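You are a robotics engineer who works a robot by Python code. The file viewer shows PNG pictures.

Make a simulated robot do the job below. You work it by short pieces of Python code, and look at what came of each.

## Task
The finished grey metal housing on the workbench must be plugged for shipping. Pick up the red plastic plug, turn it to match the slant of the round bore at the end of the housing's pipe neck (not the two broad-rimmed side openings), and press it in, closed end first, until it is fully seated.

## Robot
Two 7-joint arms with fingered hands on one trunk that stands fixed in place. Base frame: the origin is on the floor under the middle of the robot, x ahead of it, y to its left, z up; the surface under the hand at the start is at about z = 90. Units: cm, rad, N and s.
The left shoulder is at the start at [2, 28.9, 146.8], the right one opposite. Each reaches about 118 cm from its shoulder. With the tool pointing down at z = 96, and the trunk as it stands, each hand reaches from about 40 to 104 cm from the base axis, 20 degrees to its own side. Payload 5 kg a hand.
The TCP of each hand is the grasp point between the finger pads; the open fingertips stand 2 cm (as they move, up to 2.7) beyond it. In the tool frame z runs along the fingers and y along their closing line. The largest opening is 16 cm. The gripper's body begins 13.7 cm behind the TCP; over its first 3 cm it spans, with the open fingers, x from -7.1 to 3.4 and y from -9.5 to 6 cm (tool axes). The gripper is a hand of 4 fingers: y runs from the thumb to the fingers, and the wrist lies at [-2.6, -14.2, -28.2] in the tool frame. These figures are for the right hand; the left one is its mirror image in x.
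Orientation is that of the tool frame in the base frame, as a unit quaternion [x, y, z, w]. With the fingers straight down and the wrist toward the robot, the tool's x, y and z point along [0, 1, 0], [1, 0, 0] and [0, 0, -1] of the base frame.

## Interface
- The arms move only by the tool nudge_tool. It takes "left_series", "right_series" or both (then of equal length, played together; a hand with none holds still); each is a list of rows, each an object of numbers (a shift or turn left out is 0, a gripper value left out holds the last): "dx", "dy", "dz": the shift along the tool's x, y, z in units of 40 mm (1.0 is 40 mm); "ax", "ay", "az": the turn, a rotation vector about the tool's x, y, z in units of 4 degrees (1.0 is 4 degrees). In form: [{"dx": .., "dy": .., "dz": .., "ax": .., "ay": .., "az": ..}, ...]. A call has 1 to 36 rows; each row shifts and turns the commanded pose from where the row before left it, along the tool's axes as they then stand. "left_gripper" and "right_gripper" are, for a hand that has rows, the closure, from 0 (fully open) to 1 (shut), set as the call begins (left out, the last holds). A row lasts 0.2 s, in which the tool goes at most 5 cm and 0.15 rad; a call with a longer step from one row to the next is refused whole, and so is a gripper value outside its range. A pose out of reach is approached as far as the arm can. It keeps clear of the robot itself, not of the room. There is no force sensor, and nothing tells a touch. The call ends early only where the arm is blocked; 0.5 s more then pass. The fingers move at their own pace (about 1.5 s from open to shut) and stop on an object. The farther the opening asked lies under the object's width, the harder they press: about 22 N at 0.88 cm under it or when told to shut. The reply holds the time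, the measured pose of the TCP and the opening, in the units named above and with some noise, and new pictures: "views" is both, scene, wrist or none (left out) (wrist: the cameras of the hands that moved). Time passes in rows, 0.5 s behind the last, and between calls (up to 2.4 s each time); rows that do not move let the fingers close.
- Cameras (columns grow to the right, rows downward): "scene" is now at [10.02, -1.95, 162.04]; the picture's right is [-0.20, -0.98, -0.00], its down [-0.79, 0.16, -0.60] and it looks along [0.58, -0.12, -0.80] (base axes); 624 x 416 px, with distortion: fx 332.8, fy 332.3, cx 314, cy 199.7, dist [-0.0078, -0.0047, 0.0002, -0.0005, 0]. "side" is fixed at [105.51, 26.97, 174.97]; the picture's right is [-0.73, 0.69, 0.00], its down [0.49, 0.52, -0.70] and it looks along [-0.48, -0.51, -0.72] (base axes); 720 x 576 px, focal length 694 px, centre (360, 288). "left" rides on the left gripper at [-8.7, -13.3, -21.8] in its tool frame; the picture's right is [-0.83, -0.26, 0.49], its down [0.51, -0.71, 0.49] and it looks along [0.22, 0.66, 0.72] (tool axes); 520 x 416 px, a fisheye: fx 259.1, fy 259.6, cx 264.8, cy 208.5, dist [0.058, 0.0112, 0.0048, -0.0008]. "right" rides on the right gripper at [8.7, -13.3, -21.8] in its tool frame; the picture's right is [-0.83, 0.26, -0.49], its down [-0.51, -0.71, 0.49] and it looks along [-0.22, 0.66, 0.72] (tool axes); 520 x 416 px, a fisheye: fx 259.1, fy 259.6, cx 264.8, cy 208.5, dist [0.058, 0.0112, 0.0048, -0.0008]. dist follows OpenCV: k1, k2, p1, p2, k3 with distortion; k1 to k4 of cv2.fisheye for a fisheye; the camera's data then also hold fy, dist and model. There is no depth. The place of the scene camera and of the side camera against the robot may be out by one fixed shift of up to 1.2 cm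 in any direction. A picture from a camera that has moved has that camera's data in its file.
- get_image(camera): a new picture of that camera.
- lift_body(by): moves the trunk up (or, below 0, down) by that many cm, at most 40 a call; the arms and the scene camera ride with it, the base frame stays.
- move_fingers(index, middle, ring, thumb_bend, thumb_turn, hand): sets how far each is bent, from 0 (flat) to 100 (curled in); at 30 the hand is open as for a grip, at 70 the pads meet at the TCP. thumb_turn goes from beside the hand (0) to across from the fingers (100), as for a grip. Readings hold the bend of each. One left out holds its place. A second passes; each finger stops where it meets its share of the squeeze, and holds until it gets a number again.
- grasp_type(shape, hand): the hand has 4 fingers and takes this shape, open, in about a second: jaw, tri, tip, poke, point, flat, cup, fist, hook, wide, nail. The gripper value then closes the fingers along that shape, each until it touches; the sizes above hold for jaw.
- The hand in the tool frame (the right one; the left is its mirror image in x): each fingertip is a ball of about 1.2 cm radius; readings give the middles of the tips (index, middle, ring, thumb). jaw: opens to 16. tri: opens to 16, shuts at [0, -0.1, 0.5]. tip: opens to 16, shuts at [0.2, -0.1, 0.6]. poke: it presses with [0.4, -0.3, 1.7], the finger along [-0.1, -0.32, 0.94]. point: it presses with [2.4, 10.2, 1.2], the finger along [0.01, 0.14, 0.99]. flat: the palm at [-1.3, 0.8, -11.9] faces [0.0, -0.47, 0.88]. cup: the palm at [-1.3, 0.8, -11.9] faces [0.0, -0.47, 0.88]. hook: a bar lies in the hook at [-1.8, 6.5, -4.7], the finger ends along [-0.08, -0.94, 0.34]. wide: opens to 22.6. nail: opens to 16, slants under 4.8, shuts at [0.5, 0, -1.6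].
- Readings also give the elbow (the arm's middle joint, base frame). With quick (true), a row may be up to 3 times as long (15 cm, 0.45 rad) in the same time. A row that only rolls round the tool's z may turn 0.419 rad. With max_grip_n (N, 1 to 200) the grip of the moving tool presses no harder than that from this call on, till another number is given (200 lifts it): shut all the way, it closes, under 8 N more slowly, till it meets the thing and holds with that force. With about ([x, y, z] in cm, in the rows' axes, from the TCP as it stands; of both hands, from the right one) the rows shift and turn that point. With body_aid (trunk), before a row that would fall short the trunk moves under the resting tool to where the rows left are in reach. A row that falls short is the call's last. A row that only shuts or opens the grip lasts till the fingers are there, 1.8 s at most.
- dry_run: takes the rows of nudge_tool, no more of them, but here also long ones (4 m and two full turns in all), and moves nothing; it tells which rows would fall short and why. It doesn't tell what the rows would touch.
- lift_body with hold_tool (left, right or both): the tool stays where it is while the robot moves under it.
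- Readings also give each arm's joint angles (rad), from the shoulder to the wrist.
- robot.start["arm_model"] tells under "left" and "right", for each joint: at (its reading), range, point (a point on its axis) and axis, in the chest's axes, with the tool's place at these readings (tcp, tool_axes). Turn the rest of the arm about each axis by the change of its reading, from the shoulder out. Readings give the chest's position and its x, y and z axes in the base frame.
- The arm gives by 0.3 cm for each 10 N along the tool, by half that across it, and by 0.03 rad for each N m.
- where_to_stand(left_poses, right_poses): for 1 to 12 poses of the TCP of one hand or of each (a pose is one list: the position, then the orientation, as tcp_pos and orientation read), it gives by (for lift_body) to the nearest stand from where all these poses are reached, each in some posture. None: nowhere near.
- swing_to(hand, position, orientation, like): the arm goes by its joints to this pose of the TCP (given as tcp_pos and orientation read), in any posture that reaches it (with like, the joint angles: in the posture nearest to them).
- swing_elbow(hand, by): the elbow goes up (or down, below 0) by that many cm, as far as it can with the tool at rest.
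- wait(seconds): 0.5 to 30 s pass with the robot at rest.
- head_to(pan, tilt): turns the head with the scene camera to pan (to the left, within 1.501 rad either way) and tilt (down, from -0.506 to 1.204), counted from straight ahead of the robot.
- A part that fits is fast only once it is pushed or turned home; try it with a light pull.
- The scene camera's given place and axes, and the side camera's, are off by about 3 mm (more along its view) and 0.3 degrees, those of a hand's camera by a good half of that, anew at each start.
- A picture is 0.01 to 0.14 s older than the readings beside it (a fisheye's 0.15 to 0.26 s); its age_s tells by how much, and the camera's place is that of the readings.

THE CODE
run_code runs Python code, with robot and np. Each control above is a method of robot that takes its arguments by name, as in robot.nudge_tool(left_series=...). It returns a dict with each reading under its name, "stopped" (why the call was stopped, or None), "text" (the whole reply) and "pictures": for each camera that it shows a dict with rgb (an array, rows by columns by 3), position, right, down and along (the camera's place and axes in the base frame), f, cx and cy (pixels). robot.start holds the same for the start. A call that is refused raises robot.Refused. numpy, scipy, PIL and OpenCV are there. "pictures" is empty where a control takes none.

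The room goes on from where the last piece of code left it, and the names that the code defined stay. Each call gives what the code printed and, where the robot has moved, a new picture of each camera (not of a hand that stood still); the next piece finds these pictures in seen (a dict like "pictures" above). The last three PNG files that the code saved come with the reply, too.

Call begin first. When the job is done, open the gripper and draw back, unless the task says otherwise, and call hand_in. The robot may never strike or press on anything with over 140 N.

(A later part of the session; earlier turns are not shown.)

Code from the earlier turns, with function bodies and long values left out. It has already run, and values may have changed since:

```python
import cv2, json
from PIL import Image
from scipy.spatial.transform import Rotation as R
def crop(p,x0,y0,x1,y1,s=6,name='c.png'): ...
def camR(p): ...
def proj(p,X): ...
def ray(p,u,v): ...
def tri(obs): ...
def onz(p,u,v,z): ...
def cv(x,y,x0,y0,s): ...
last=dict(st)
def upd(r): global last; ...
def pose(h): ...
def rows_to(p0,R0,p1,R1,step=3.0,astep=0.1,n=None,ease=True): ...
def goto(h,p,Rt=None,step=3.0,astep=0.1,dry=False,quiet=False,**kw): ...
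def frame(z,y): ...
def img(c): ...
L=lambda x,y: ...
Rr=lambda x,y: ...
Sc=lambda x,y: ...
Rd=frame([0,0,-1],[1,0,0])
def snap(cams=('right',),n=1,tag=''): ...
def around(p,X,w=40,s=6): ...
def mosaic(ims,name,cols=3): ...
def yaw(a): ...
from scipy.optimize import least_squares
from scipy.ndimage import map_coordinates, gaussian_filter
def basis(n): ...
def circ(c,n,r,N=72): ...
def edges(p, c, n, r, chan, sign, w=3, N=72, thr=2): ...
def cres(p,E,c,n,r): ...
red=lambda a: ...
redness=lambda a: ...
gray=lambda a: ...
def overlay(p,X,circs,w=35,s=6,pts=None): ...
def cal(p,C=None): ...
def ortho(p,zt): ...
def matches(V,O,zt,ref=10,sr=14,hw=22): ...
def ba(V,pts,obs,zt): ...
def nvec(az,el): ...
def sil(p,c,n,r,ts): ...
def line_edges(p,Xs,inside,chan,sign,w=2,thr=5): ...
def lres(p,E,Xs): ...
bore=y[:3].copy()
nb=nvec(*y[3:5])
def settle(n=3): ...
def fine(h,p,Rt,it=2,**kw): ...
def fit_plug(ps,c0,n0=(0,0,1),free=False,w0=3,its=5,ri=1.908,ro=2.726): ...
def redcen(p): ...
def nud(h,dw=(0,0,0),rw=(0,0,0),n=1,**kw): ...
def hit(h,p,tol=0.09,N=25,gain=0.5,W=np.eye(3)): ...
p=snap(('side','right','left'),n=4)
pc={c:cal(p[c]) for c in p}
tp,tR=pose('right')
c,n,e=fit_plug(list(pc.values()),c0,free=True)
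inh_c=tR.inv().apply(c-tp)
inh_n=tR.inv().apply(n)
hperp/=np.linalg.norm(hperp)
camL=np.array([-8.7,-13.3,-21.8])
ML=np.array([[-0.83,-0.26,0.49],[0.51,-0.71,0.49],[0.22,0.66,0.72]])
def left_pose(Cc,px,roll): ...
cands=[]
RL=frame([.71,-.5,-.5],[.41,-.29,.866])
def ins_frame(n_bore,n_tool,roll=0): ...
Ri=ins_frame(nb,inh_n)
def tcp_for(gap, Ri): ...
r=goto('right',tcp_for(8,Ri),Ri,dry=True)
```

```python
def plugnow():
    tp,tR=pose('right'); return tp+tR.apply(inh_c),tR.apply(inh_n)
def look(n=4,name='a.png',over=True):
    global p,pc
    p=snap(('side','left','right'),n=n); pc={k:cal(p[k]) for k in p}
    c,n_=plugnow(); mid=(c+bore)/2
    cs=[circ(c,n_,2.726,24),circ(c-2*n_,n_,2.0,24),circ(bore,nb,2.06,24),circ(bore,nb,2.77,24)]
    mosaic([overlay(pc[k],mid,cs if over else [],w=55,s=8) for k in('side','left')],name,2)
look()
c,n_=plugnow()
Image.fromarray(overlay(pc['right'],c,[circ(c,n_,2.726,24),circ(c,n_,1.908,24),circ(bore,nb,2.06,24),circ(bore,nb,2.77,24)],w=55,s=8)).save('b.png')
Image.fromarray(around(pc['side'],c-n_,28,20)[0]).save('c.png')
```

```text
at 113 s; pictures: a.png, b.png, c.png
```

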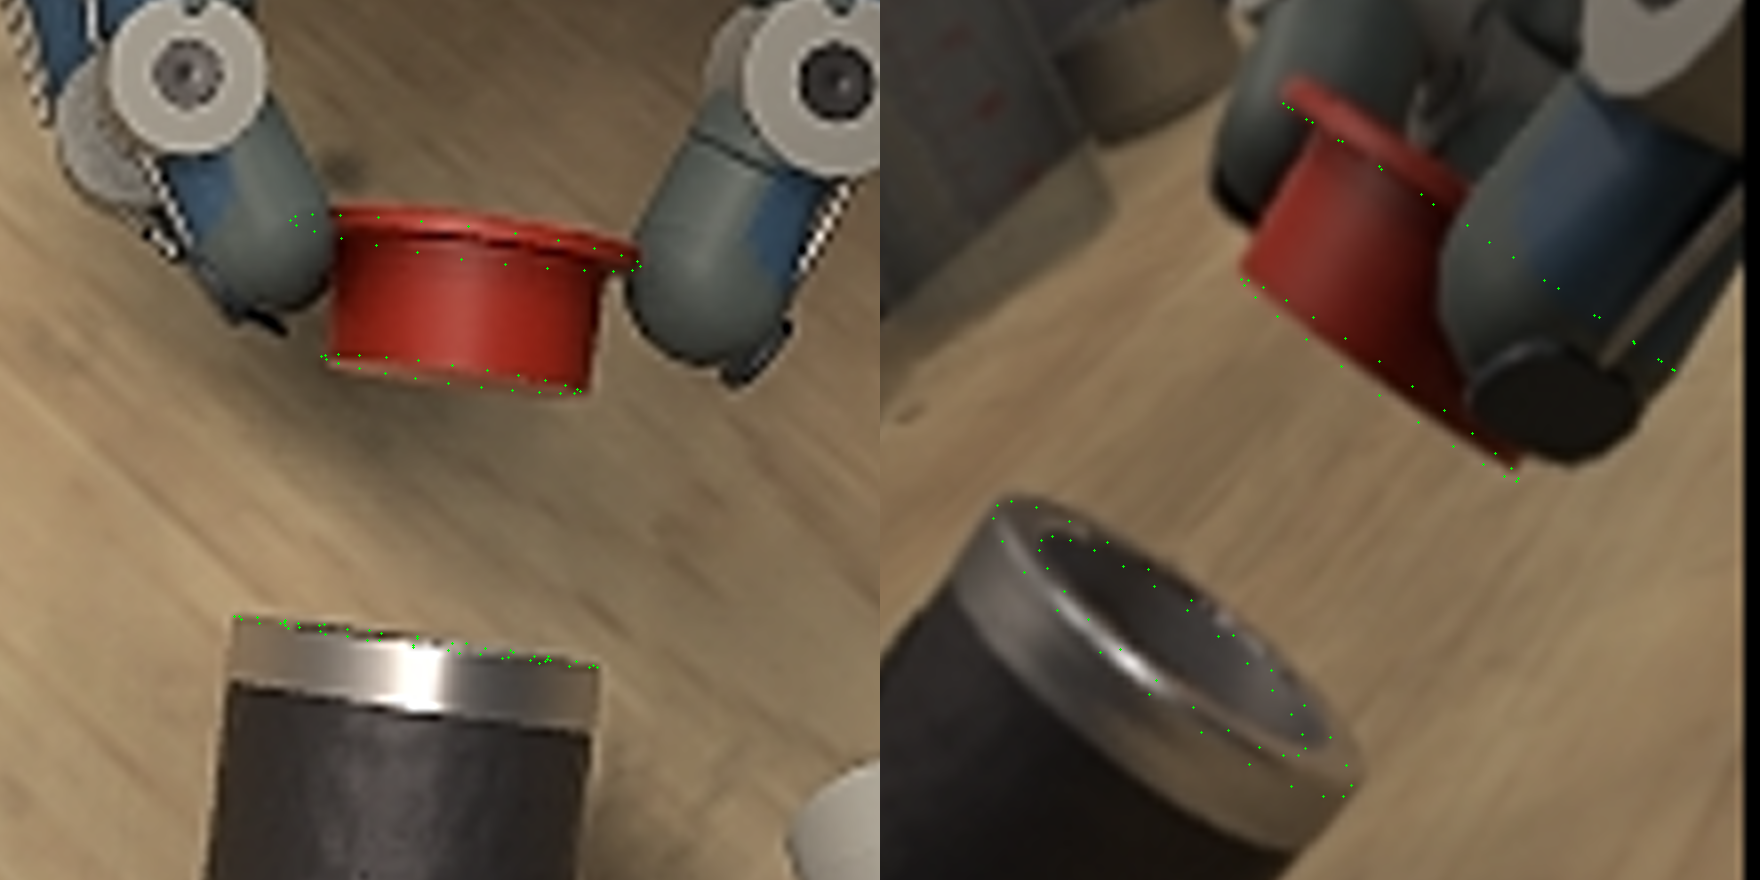

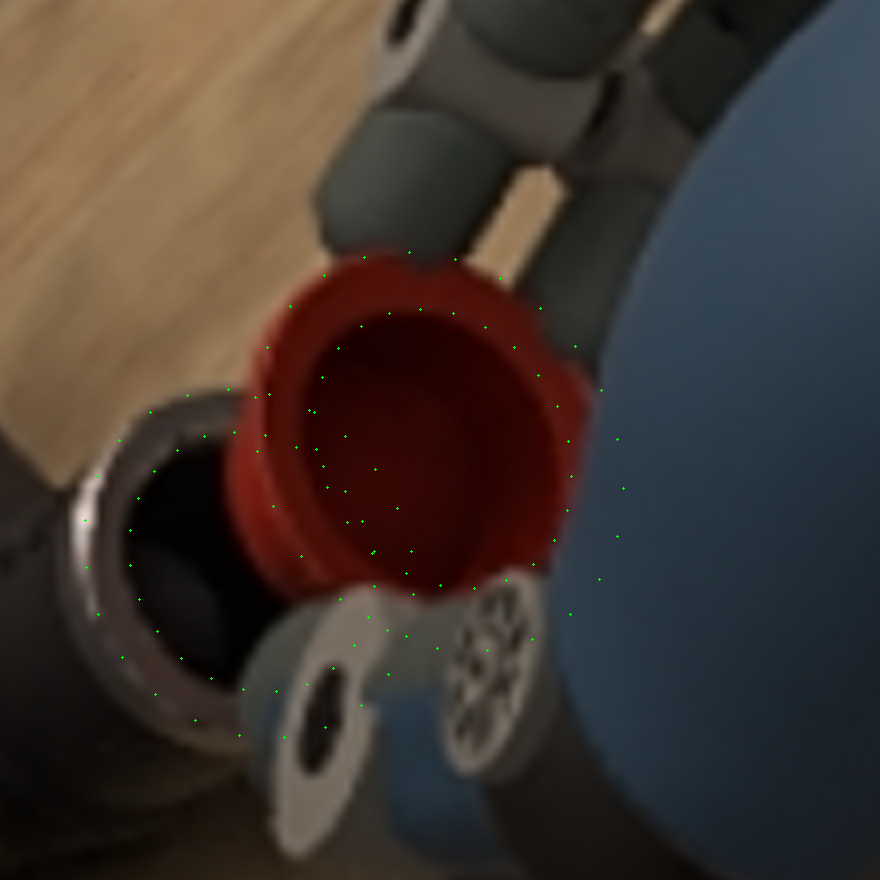

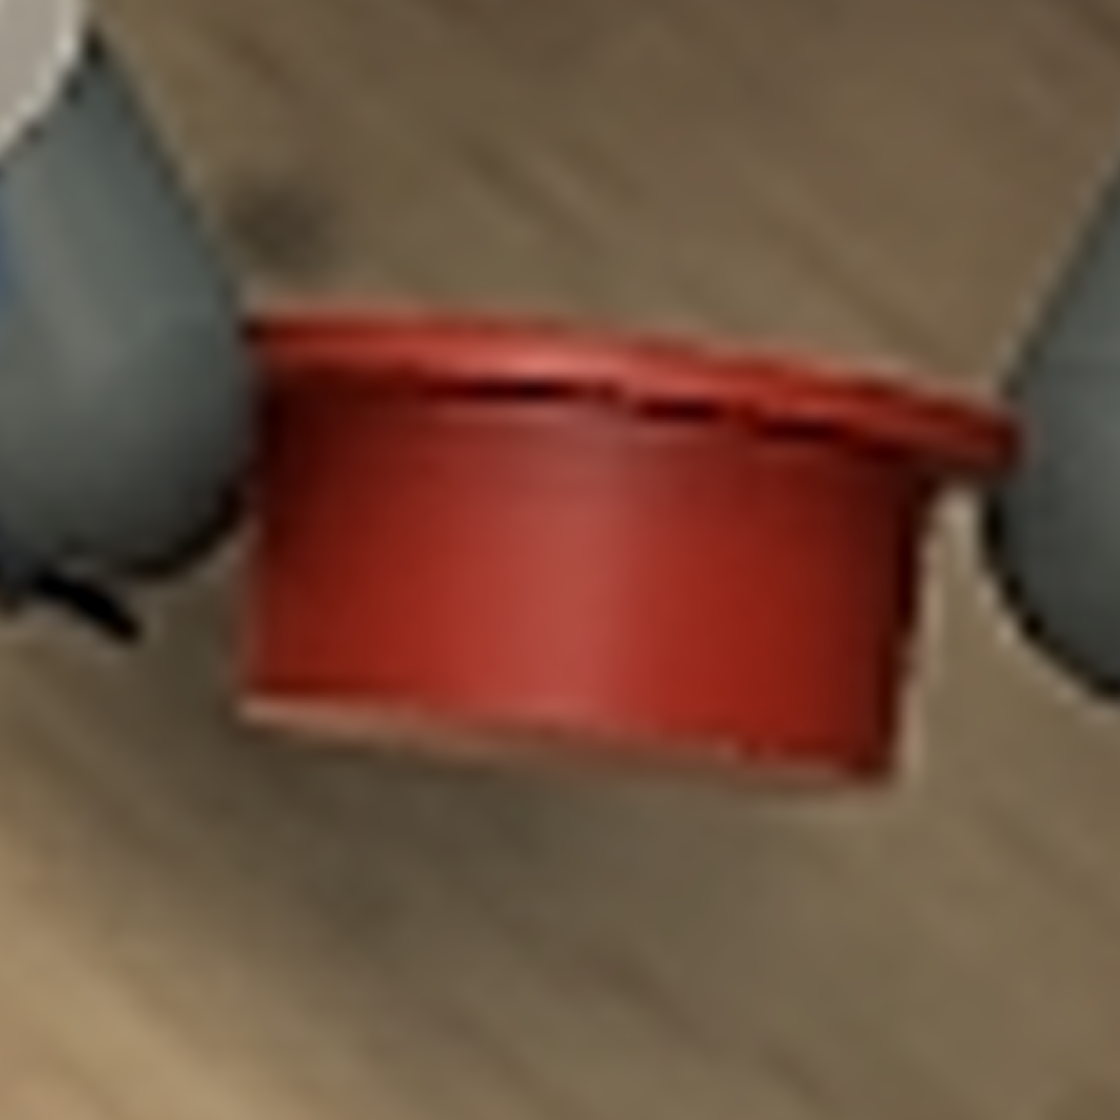

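```python
RB,RT,RF,TF,HH=1.98,2.08,2.73,0.25,2.0
def hulls(p,c,n,dims=None):
    rb,rt,rf,tf,hh=dims or (RB,RT,RF,TF,HH)
    a=proj(p,np.r_[circ(c,n,rf,90),circ(c-tf*n,n,rf,90)]); b=proj(p,np.r_[circ(c-tf*n,n,rt,90),circ(c-hh*n,n,rb,90)])
    from scipy.spatial import ConvexHull
    return [ConvexHull(q).equations for q in(a,b)],[q[ConvexHull(q).vertices] for q in(a,b)]
def sdist(eqs,E): return np.min([(E@e[:,:2].T+e[:,2]).max(1) for e in eqs],0)
def outline_edges(p,c,n,w=2.5,keep=None):
    eqs,polys=hulls(p,c,n); Q=[];Nn=[]
    for k,pl in enumerate(polys):
        pl=np.r_[pl,pl[:1]]; d=np.r_[0,np.cumsum(np.linalg.norm(np.diff(pl,axis=0),axis=1))]; s=np.arange(0,d[-1],1.0)
        q=np.c_[np.interp(s,d,pl[:,0]),np.interp(s,d,pl[:,1])]; e=eqs[k]; nr=e[np.argmax(q@e[:,:2].T+e[:,2],1),:2]
        ok=sdist([eqs[1-k]],q)>1.5; Q+=list(q[ok]); Nn+=list(nr[ok])
    A=p['rgb'].astype(float); I=gaussian_filter(redness(A),0.4); s=np.arange(-w,w+.01,.1); out=[]
    for q,m in zip(Q,Nn):
        pr=map_coordinates(I,[q[1]+s*m[1],q[0]+s*m[0]],order=3,mode='nearest'); g=-np.gradient(pr,s); k=np.argmax(g)
        if not(0<k<len(s)-1 and g[k]>7): continue
        e=q+s[k]*m; o=np.round(e+2.5*m).astype(int); 
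        if not(0<=o[0]<A.shape[1] and 0<=o[1]<A.shape[0]): continue
        col=A[o[1],o[0]]
        if col[0]>1.25*col[2] and col[0]>50 and col[0]<1.5*col[1] or (keep and keep(e)): out.append(e)
    return np.array(out).reshape(-1,2)
def viewfix(p,b=None,n=None):
    # small turn of the camera so that the neck's end matches the bore's model
    b=bore if b is None else b; n=nb if n is None else n
    c0=proj(p,b)[0]; dirn=proj(p,b+n)[0]-c0; dirn/=np.linalg.norm(dirn)
    Eo=edges(p,b,n,2.77,lambda a:a[...,0]-a[...,2],1,w=2,thr=5); Ei=edges(p,b,n,2.06,lambda a:np.log(gray(a)+10)*30,1,w=2,thr=4)
    return Eo,Ei
def fit_held(pc,c,n,its=4,dims=False):
    a,b,n0=basis(n); x=np.r_[c,0,0.,RB,RT,TF,HH]
    N=lambda x:(n0+x[3]*a+x[4]*b)/np.linalg.norm(n0+x[3]*a+x[4]*b)
    for it in range(its):
        w=3 if it<2 else 1.5
        E={k:outline_edges(pc[k],x[:3],N(x),w,keep=(lambda e:True) if False else None) for k in pc}
        Ei=edges(pc['right'],x[:3],N(x),1.908,red,1,w=w,thr=4) if 'right' in pc else None
        def f(x):
            D=(x[5],x[6],RF,x[7],x[8]); r=[sdist(hulls(pc[k],x[:3],N(x),D)[0],E[k]) for k in pc if len(E[k])]
            if Ei is not None: r.append(.7*cres(pc['right'],Ei,x[:3],N(x),1.908))
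            r.append((x[5:]-[RB,RT,TF,HH])*(5 if dims else 1000)); return np.concatenate(r)
        s=least_squares(f,x,loss='soft_l1',f_scale=.25,x_scale=.1,diff_step=None); x=s.x
    if dims: print('dims',x[5:])
    return x[:3],N(x),E,np.median(abs(s.fun))
ua=np.cross(hperp,nb); ua*=np.sign(ua[2]); BF=np.array([hperp,ua,nb])
def report(c,n):
    print('closed end in bore frame (left,up,out):',BF@(c-HH*n-bore),' flange top:',BF@(c-bore),' tilt deg (left,up):',np.degrees((BF@n)[:2]))
c,n_=plugnow(); report(c,n_)
c,n_,E,e=fit_held(pc,c,n_,dims=True); report(c,n_); print(e,{k:len(v) for k,v in E.items()})
tp,tR=pose('right'); print(tR.inv().apply(c-tp),tR.inv().apply(n_))
mosaic([overlay(pc[k],c-n_,[circ(c,n_,RF,24),circ(c-HH*n_,n_,RB,24)],w=38,s=8,pts=E[k]) for k in pc],'a.png')
```

```text
closed end in bore frame (left,up,out): [ 0.101 -0.047  4.026]  flange top: [ 0.104 -0.039  6.026]  tilt deg (left,up): [0.084 0.235]
dims [2.02  1.918 0.031 1.991]
closed end in bore frame (left,up,out): [0.303 0.163 4.155]  flange top: [0.314 0.146 6.154]  tilt deg (left,up): [ 0.318 -0.513]
0.20000000000004547 {'side': 89, 'left': 54, 'right': 31}
[0.258 0.192 0.315] [-0.02  -0.025 -0.999]
at 113 s; pictures: a.png
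```

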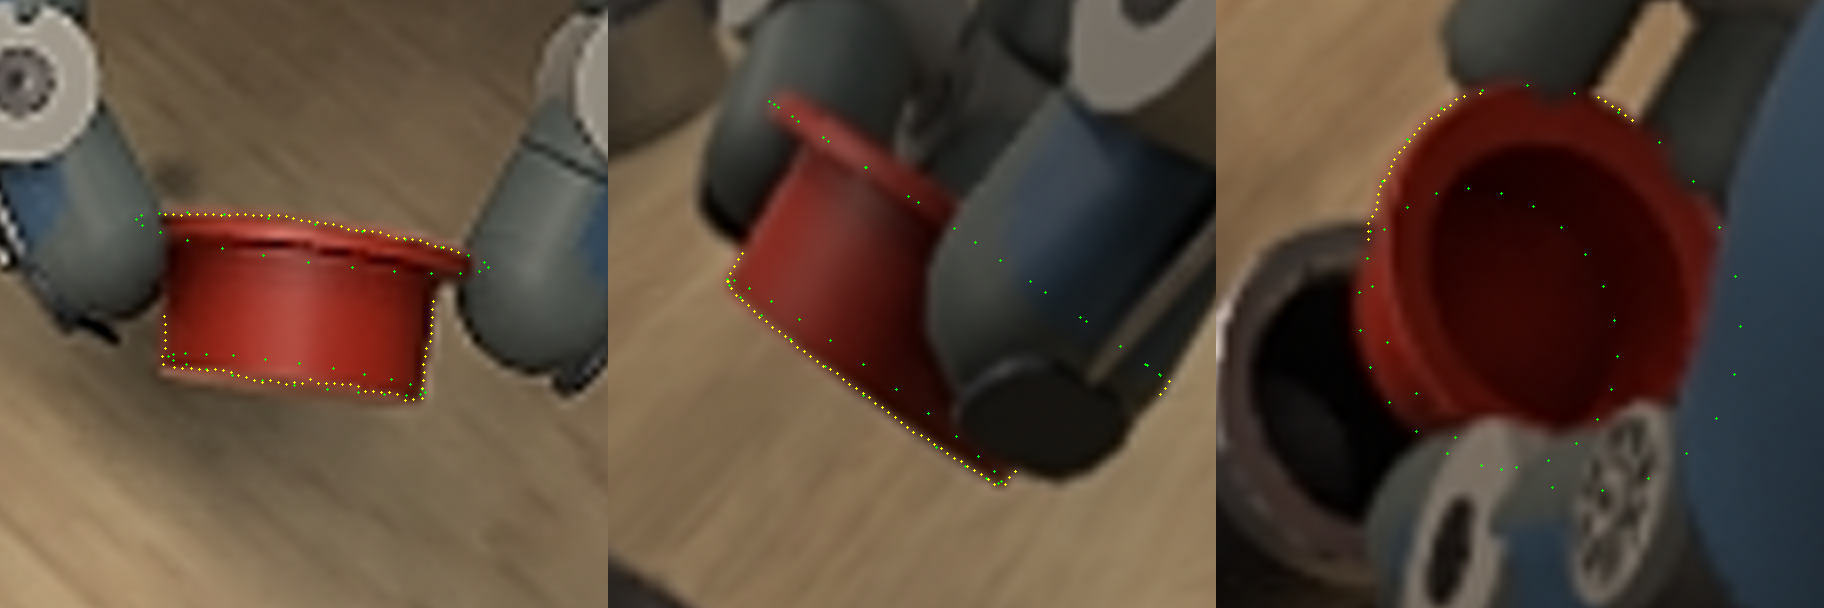

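```python
inh_c=np.array([0.13,0.31,0.35])
goto('right',tcp_for(0.7,Ri),Ri,step=.7)
hit('right',tcp_for(0.7,Ri),0.08,W=np.diag([1,1,.3])@BF)
c,n_=plugnow(); report(c,n_); print(last['right_opening'],last['right_fingertips'])
p=snap(('side','left','right'),n=6); pc={k:cal(p[k]) for k in p}
def rect(p,w=4.0,sc=110,b=None,lo=-2.5,hi=4.0):
    # picture redrawn on the plane through the bore's axis that faces the camera
    b=bore if b is None else b
    d=np.array(p['position'])-b; e=d-nb*(d@nb); e/=np.linalg.norm(e); g=np.cross(nb,e)
    xs=np.arange(-w,w,1/sc); ys=np.arange(hi,lo,-1/sc); X=b+xs[None,:,None]*g+ys[:,None,None]*nb
    uv=proj(p,X.reshape(-1,3)).astype(np.float32).reshape(len(ys),len(xs),2)
    im=cv2.remap(p['rgb'],uv[...,0],uv[...,1],cv2.INTER_CUBIC)
    return im,BF@g,xs,ys
def show(pc,name='a.png',b=None,gain=1.0):
    ims=[]
    for k in('side','left'):
        im,g,xs,ys=rect(pc[k],b=b); im=np.clip(im*gain,0,255).astype(np.uint8); print(k,'picture right =',g)
        for xv in(-2.77,-2.0,0,2.0,2.77): im[::6,np.argmin(abs(xs-xv))]=(0,255,0)
        for yv in(0,1,2): im[np.argmin(abs(ys-yv)),::8]=(0,255,255)
        ims.append(im)
    mosaic(ims,name,2)
show(pc)
Image.fromarray(overlay(pc['right'],c,[circ(c,n_,2.726,24),circ(c,n_,1.908,24),circ(bore,nb,2.06,24),circ(bore,nb,2.77,24)],w=50,s=9)).save('b.png')
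```

```text
right at [69.59  0.21 98.86] err [-0.089  0.128  0.11 ] ang [-0.517  0.529  0.104] open 4.52
hit 2 [-0.01 -0.02 -0.06]
closed end in bore frame (left,up,out): [-0.033 -0.041  0.695]  flange top: [-0.015 -0.06   2.695]  tilt deg (left,up): [ 0.518 -0.526]
4.52 [[1.45, 3.52, 0.6], [-1.62, 3.42, 0.5], [-4.48, -0.73, -10.3], [0.07, -3.49, 0.43]]
side picture right = [1.    0.009 0.   ]
left picture right = [ 0.313 -0.95  -0.   ]
at 117 s; pictures: scene, right, side, a.png, b.png
```

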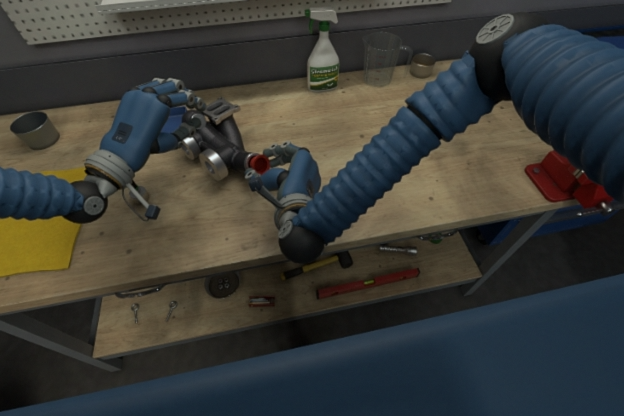

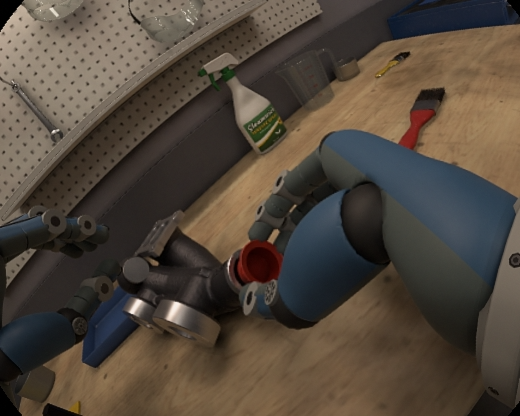

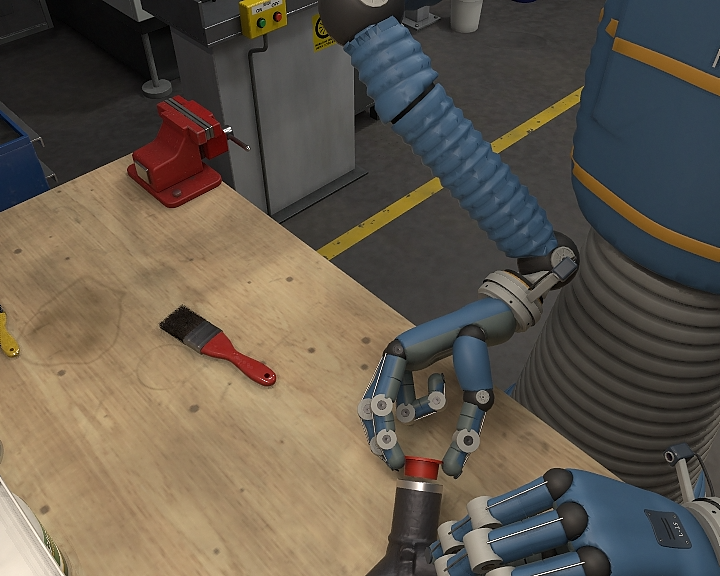

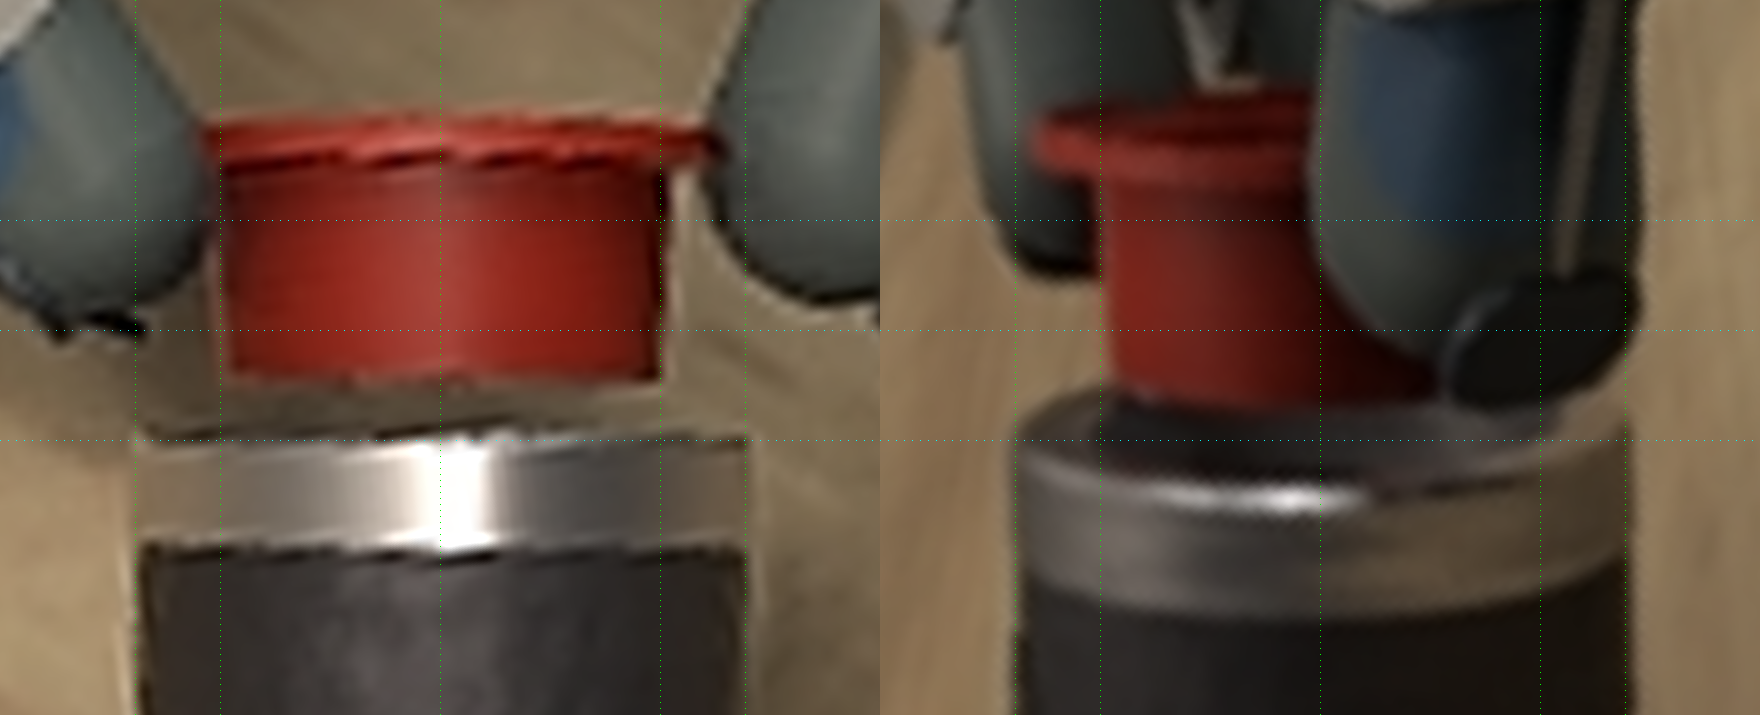

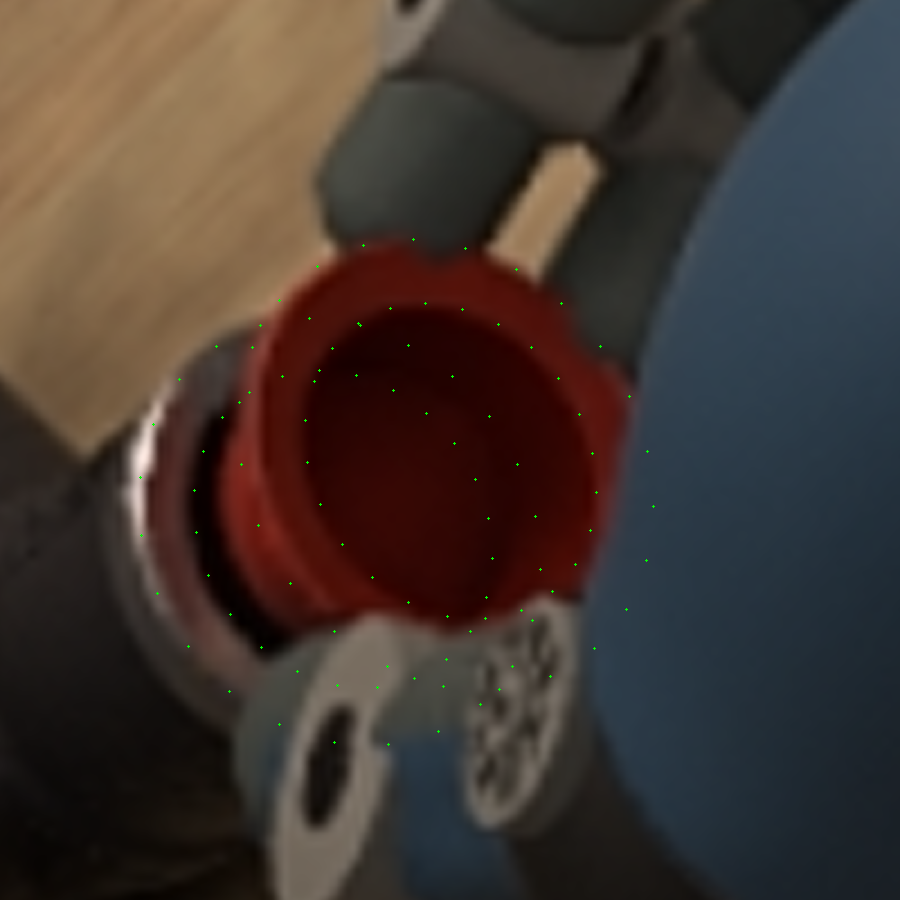

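```python
good=pose('right')[0].copy()
off=lambda: BF@(pose('right')[0]-good)
cum=np.zeros(3); M=[]
for i in range(10):
    d=np.array([0,0,.03*(-1)**i]); nud('right',BF.T@d); cum+=d; M.append(off()-cum); print(M[-1].round(2),np.degrees((Ri.inv()*pose('right')[1]).as_rotvec()).round(1))
M=np.array(M); print(M.mean(0),M.std(0))
```

```text
[ 0.    0.   -0.03] [-0.5  0.5  0.1]
[0. 0. 0.] [-0.5  0.5  0.1]
[-0.02 -0.06  0.02] [-0.5  0.5  0.1]
[-0.02 -0.06  0.05] [-0.5  0.5  0.1]
[-0.1  -0.15 -0.11] [-0.5  0.5  0.1]
[-0.08 -0.12 -0.07] [-0.5  0.5  0.1]
[ 0.06 -0.01 -0.  ] [-0.5  0.5  0.1]
[ 0.06 -0.01  0.01] [-0.5  0.5  0.1]
[ 0.05 -0.01 -0.01] [-0.5  0.5  0.1]
[ 0.05 -0.02  0.01] [-0.5  0.5  0.1]
[ 0.001 -0.044 -0.013] [0.056 0.051 0.044]
at 121 s; pictures: scene, side
```

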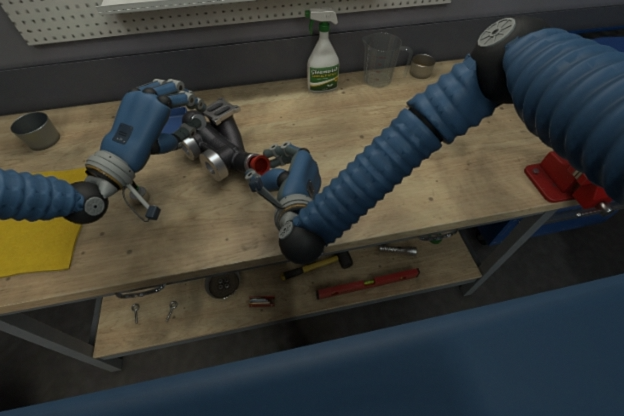

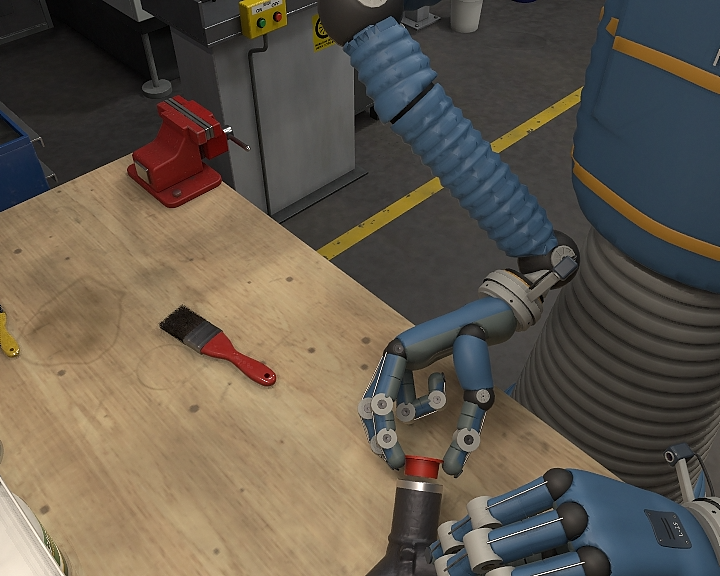

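```python
def adv(d,n=5,**kw):
    global cum
    d=np.array(d,float); nud('right',BF.T@d,n=n,**kw); cum=cum+d; settle(1)
    print('cmd',cum.round(2),'meas',off().round(2),'ang',np.degrees((Ri.inv()*pose('right')[1]).as_rotvec()).round(1),last['right_opening'],last['right_fingertips'])
def see(n=4,**kw):
    global p,pc
    p=snap(('side','left','right'),n=n); pc={k:cal(p[k]) for k in p}; show(pc,**kw)
adv([0,.04,-.85],n=10); see()
```

```text
cmd [ 0.    0.04 -0.85] meas [-0.04 -0.01 -0.88] ang [-0.5  0.5  0.1] 4.52 [[1.45, 3.52, 0.6], [-1.62, 3.42, 0.5], [-4.48, -0.73, -10.3], [0.07, -3.49, 0.43]]
side picture right = [1.    0.009 0.   ]
left picture right = [ 0.312 -0.95  -0.   ]
at 125 s; pictures: scene, right, side, a.png
```

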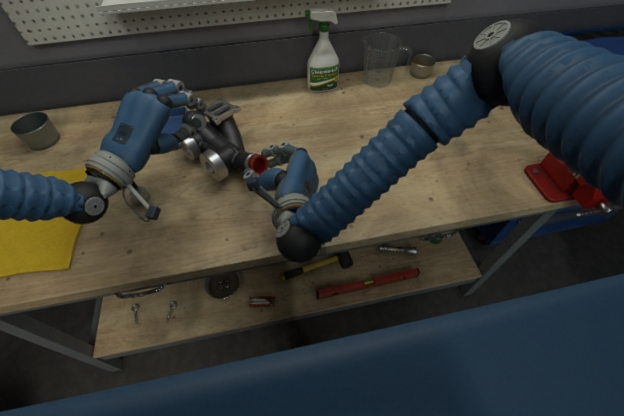

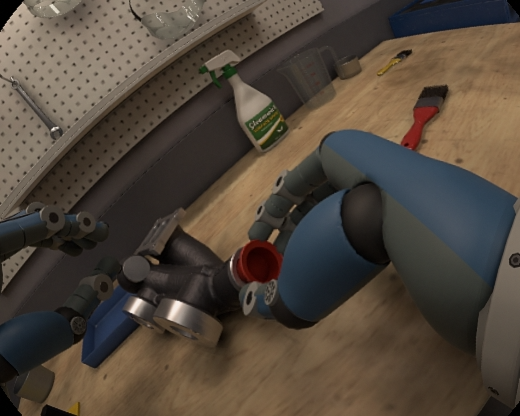

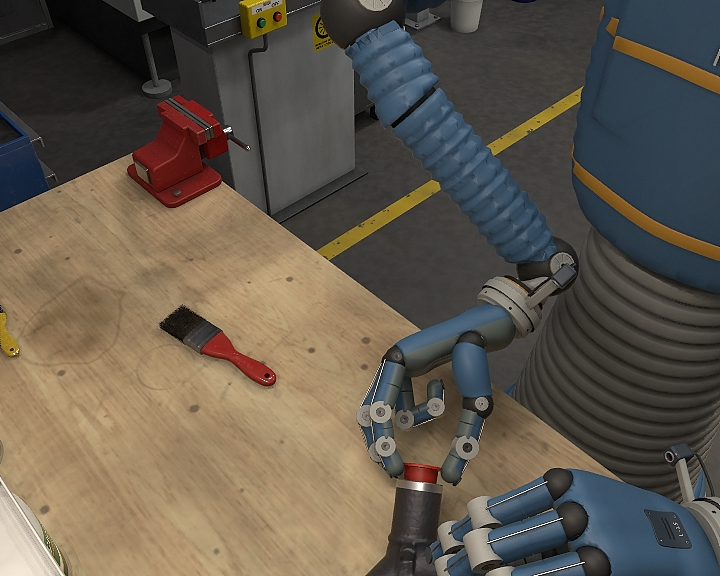

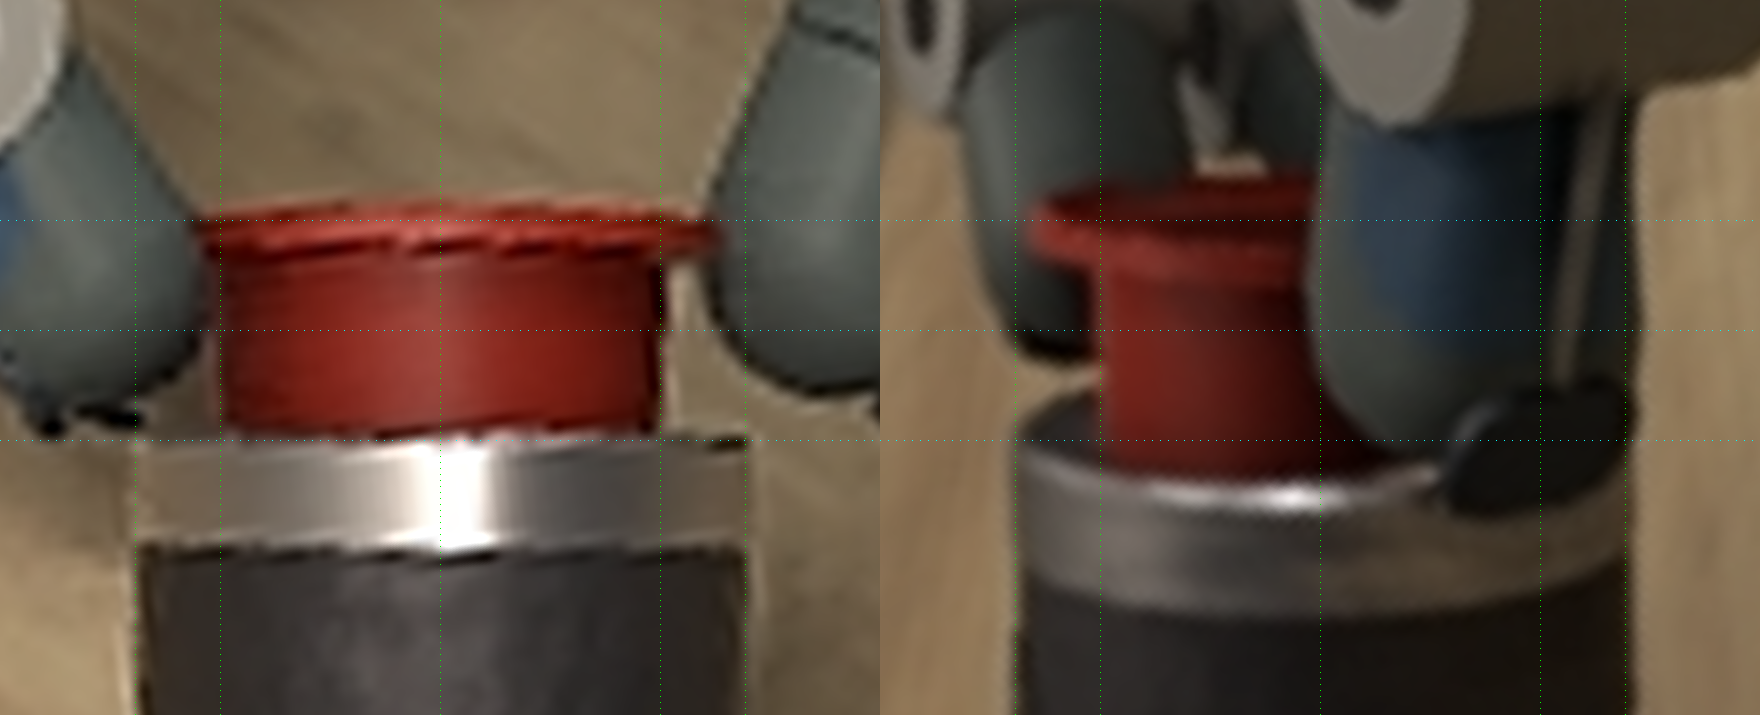

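```python
adv([0,0,-.6],n=8); see()
```

```text
cmd [ 0.    0.04 -1.45] meas [-0.09  0.14 -1.42] ang [-0.5  0.5  0.1] 4.44 [[1.66, 3.39, 0.67], [-1.68, 3.36, 0.64], [-4.48, -0.73, -10.3], [0.07, -3.49, 0.43]]
side picture right = [1.    0.009 0.   ]
left picture right = [ 0.312 -0.95  -0.   ]
at 128 s; pictures: scene, right, side, a.png
```

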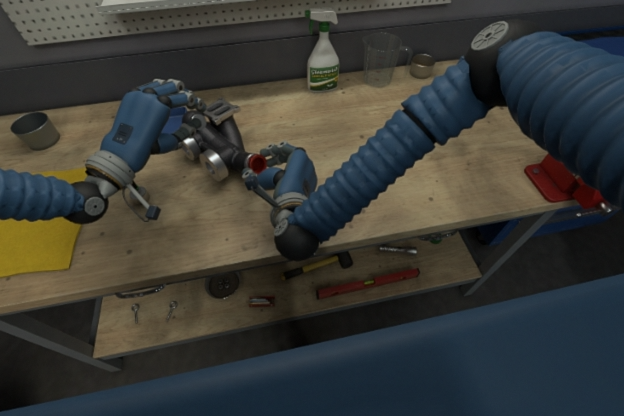

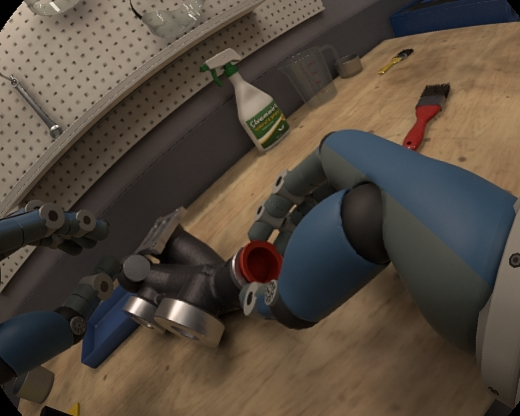

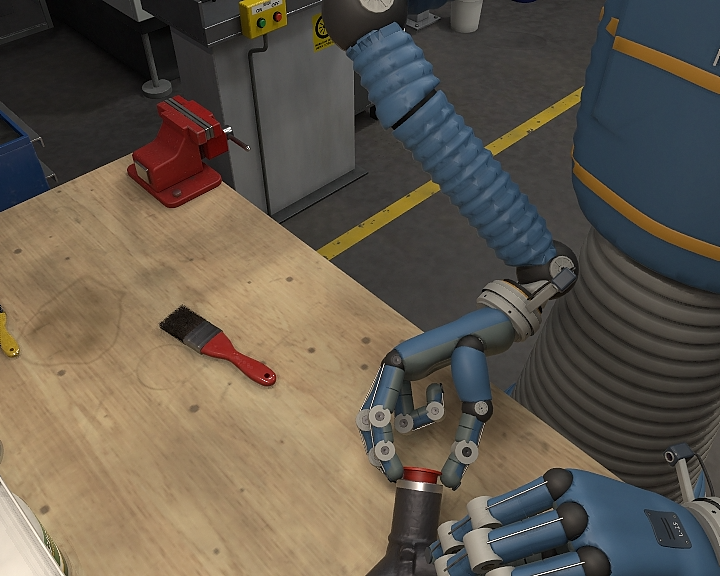

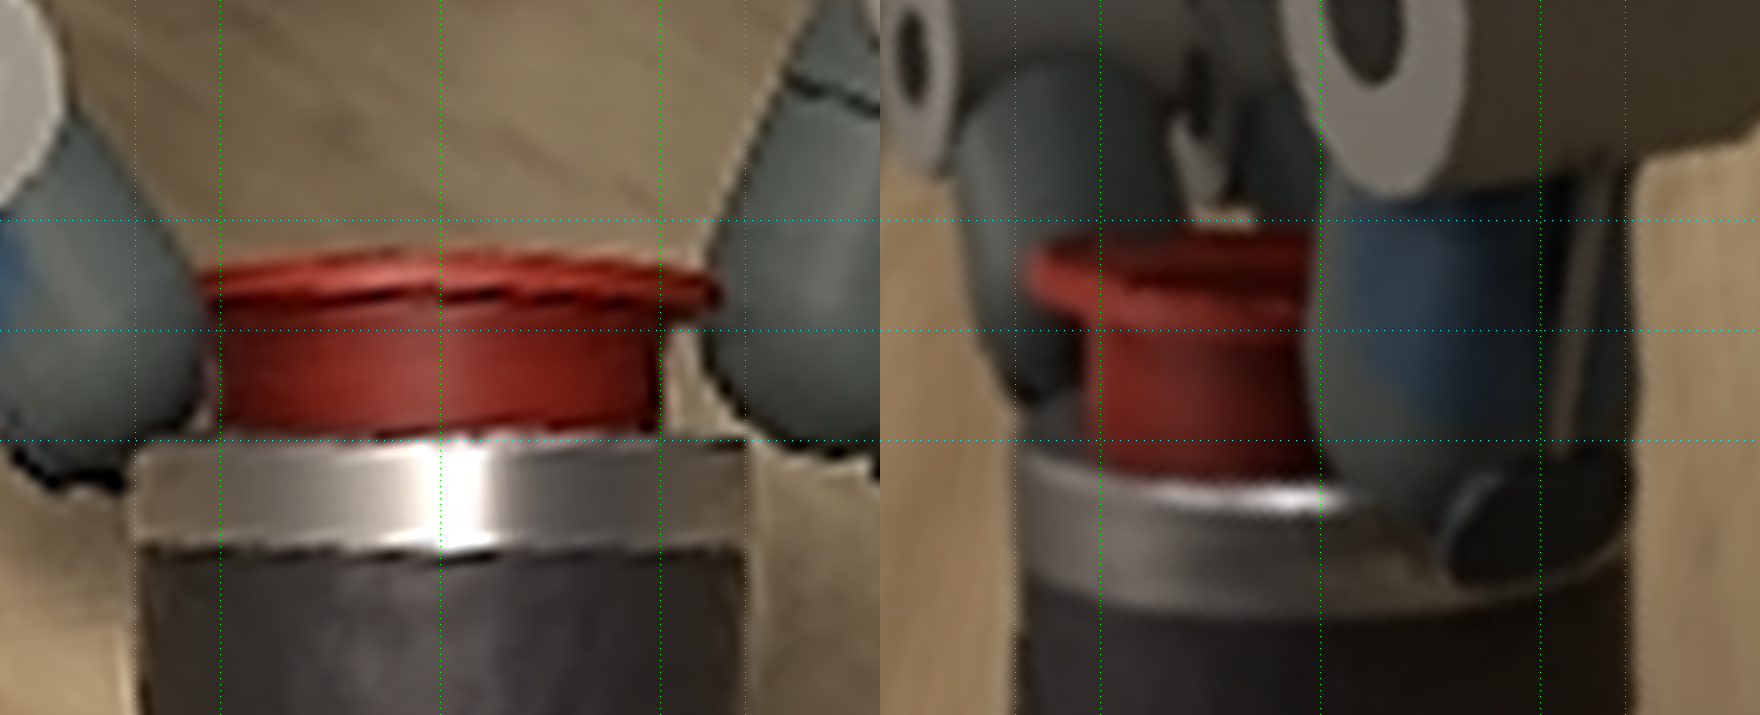

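```python
r=upd(robot.nudge_tool(right_series=[{}]*6,right_gripper=0.56)); settle(2); print(last['right_opening'],last['right_fingertips'],off()); see()
```

```text
7.08 [[1.62, 4.64, 0.54], [-1.63, 4.76, 0.59], [-4.51, -1.03, -8.72], [0.03, -4.88, 0.51]] [-0.077  0.177 -1.422]
side picture right = [1.    0.009 0.   ]
left picture right = [ 0.312 -0.95  -0.   ]
at 131 s; pictures: scene, right, side, a.png
```

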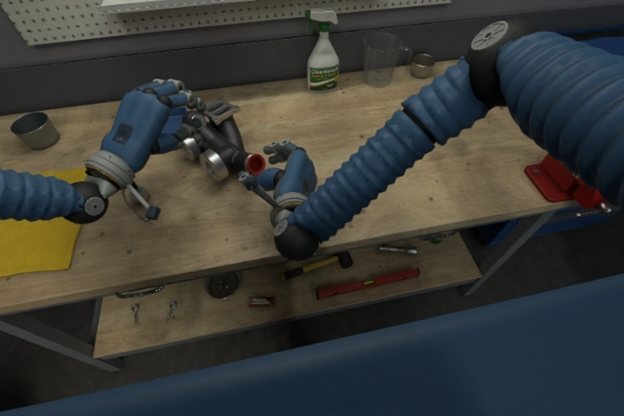

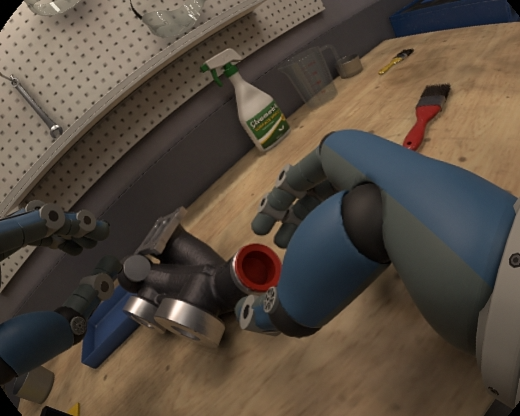

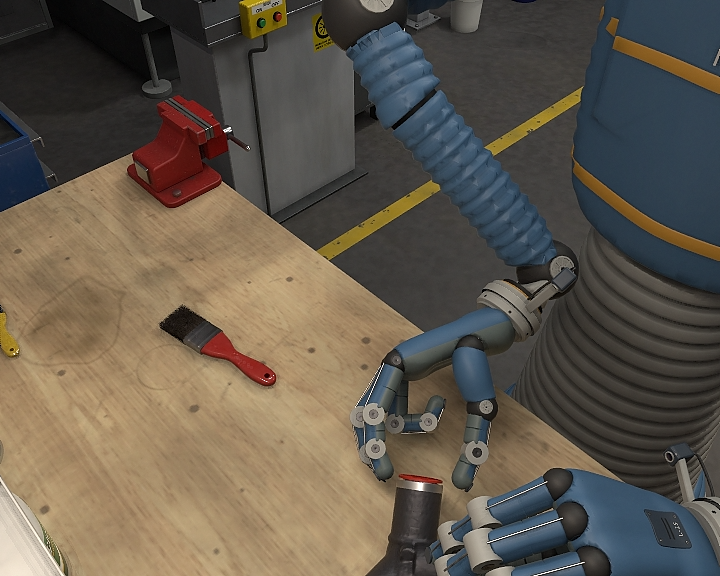

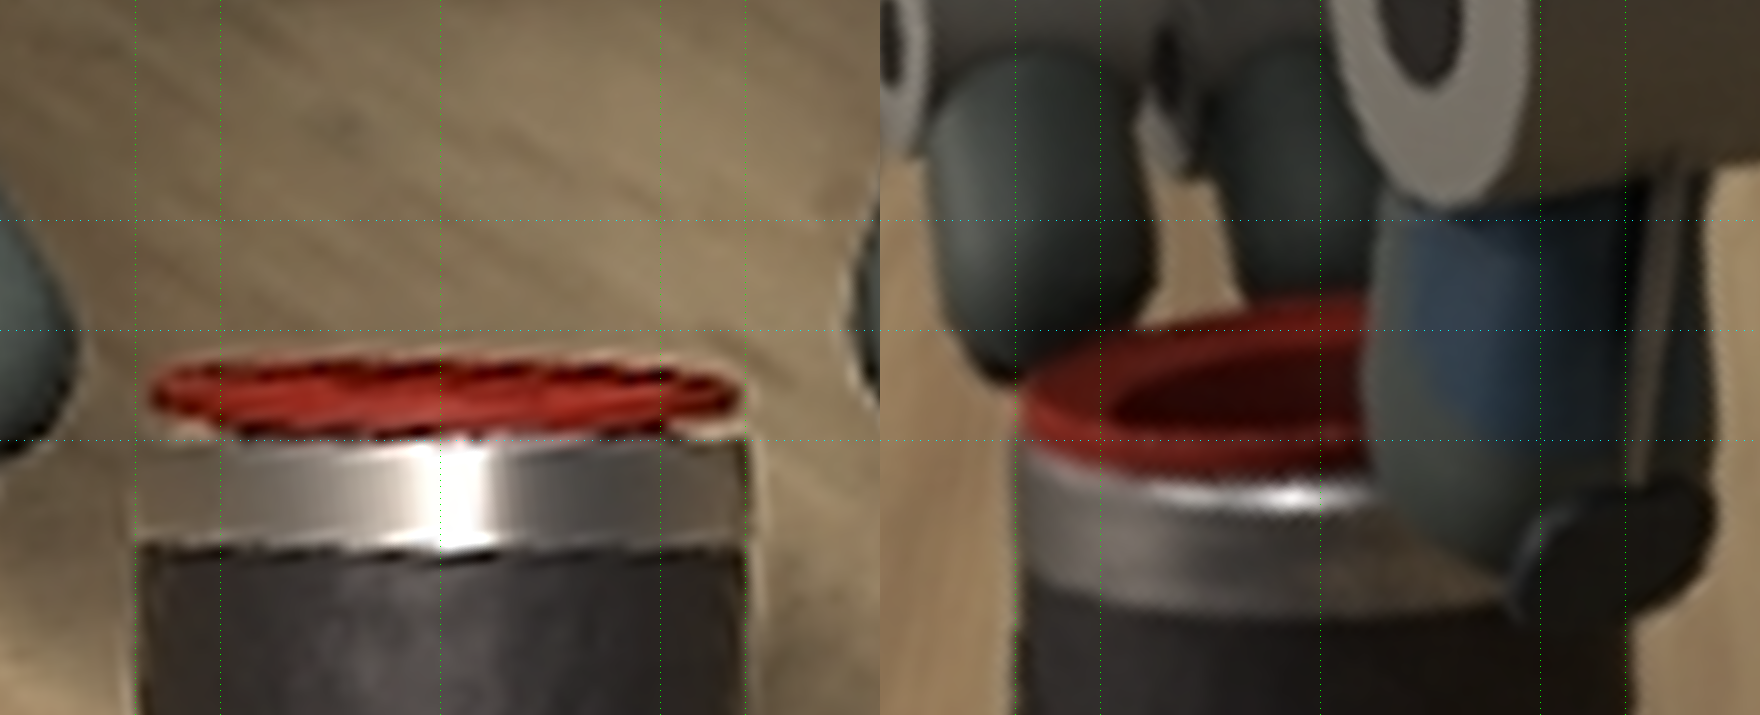

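```python
adv([0,0,2.4],n=5)
r=upd(robot.nudge_tool(right_series=[{}]*8,right_gripper=0.88,max_grip_n=200)); settle(2); print(last['right_opening'],last['right_fingertips'])
tp,tR=pose('right'); print((tp+tR.apply(last['right_fingertips'])-bore)@BF.T)
see()
```

```text
cmd [0.   0.04 0.95] meas [-0.02  0.13  1.09] ang [-0.4  0.4  0. ] 7.08 [[1.62, 4.64, 0.54], [-1.63, 4.76, 0.59], [-4.51, -1.03, -8.72], [0.03, -4.88, 0.51]]
1.91 [[1.6, 2.14, 0.53], [-1.5, 2.16, 0.56], [-4.48, -1.15, -8.63], [-0.04, -2.3, 0.52]]
[[-1.866  1.542  3.577]
 [-1.884 -1.558  3.545]
 [ 1.305 -4.539 12.778]
 [ 2.574 -0.095  3.645]]
side picture right = [1.    0.009 0.   ]
left picture right = [ 0.313 -0.95   0.   ]
at 136 s; pictures: scene, right, side, a.png
```

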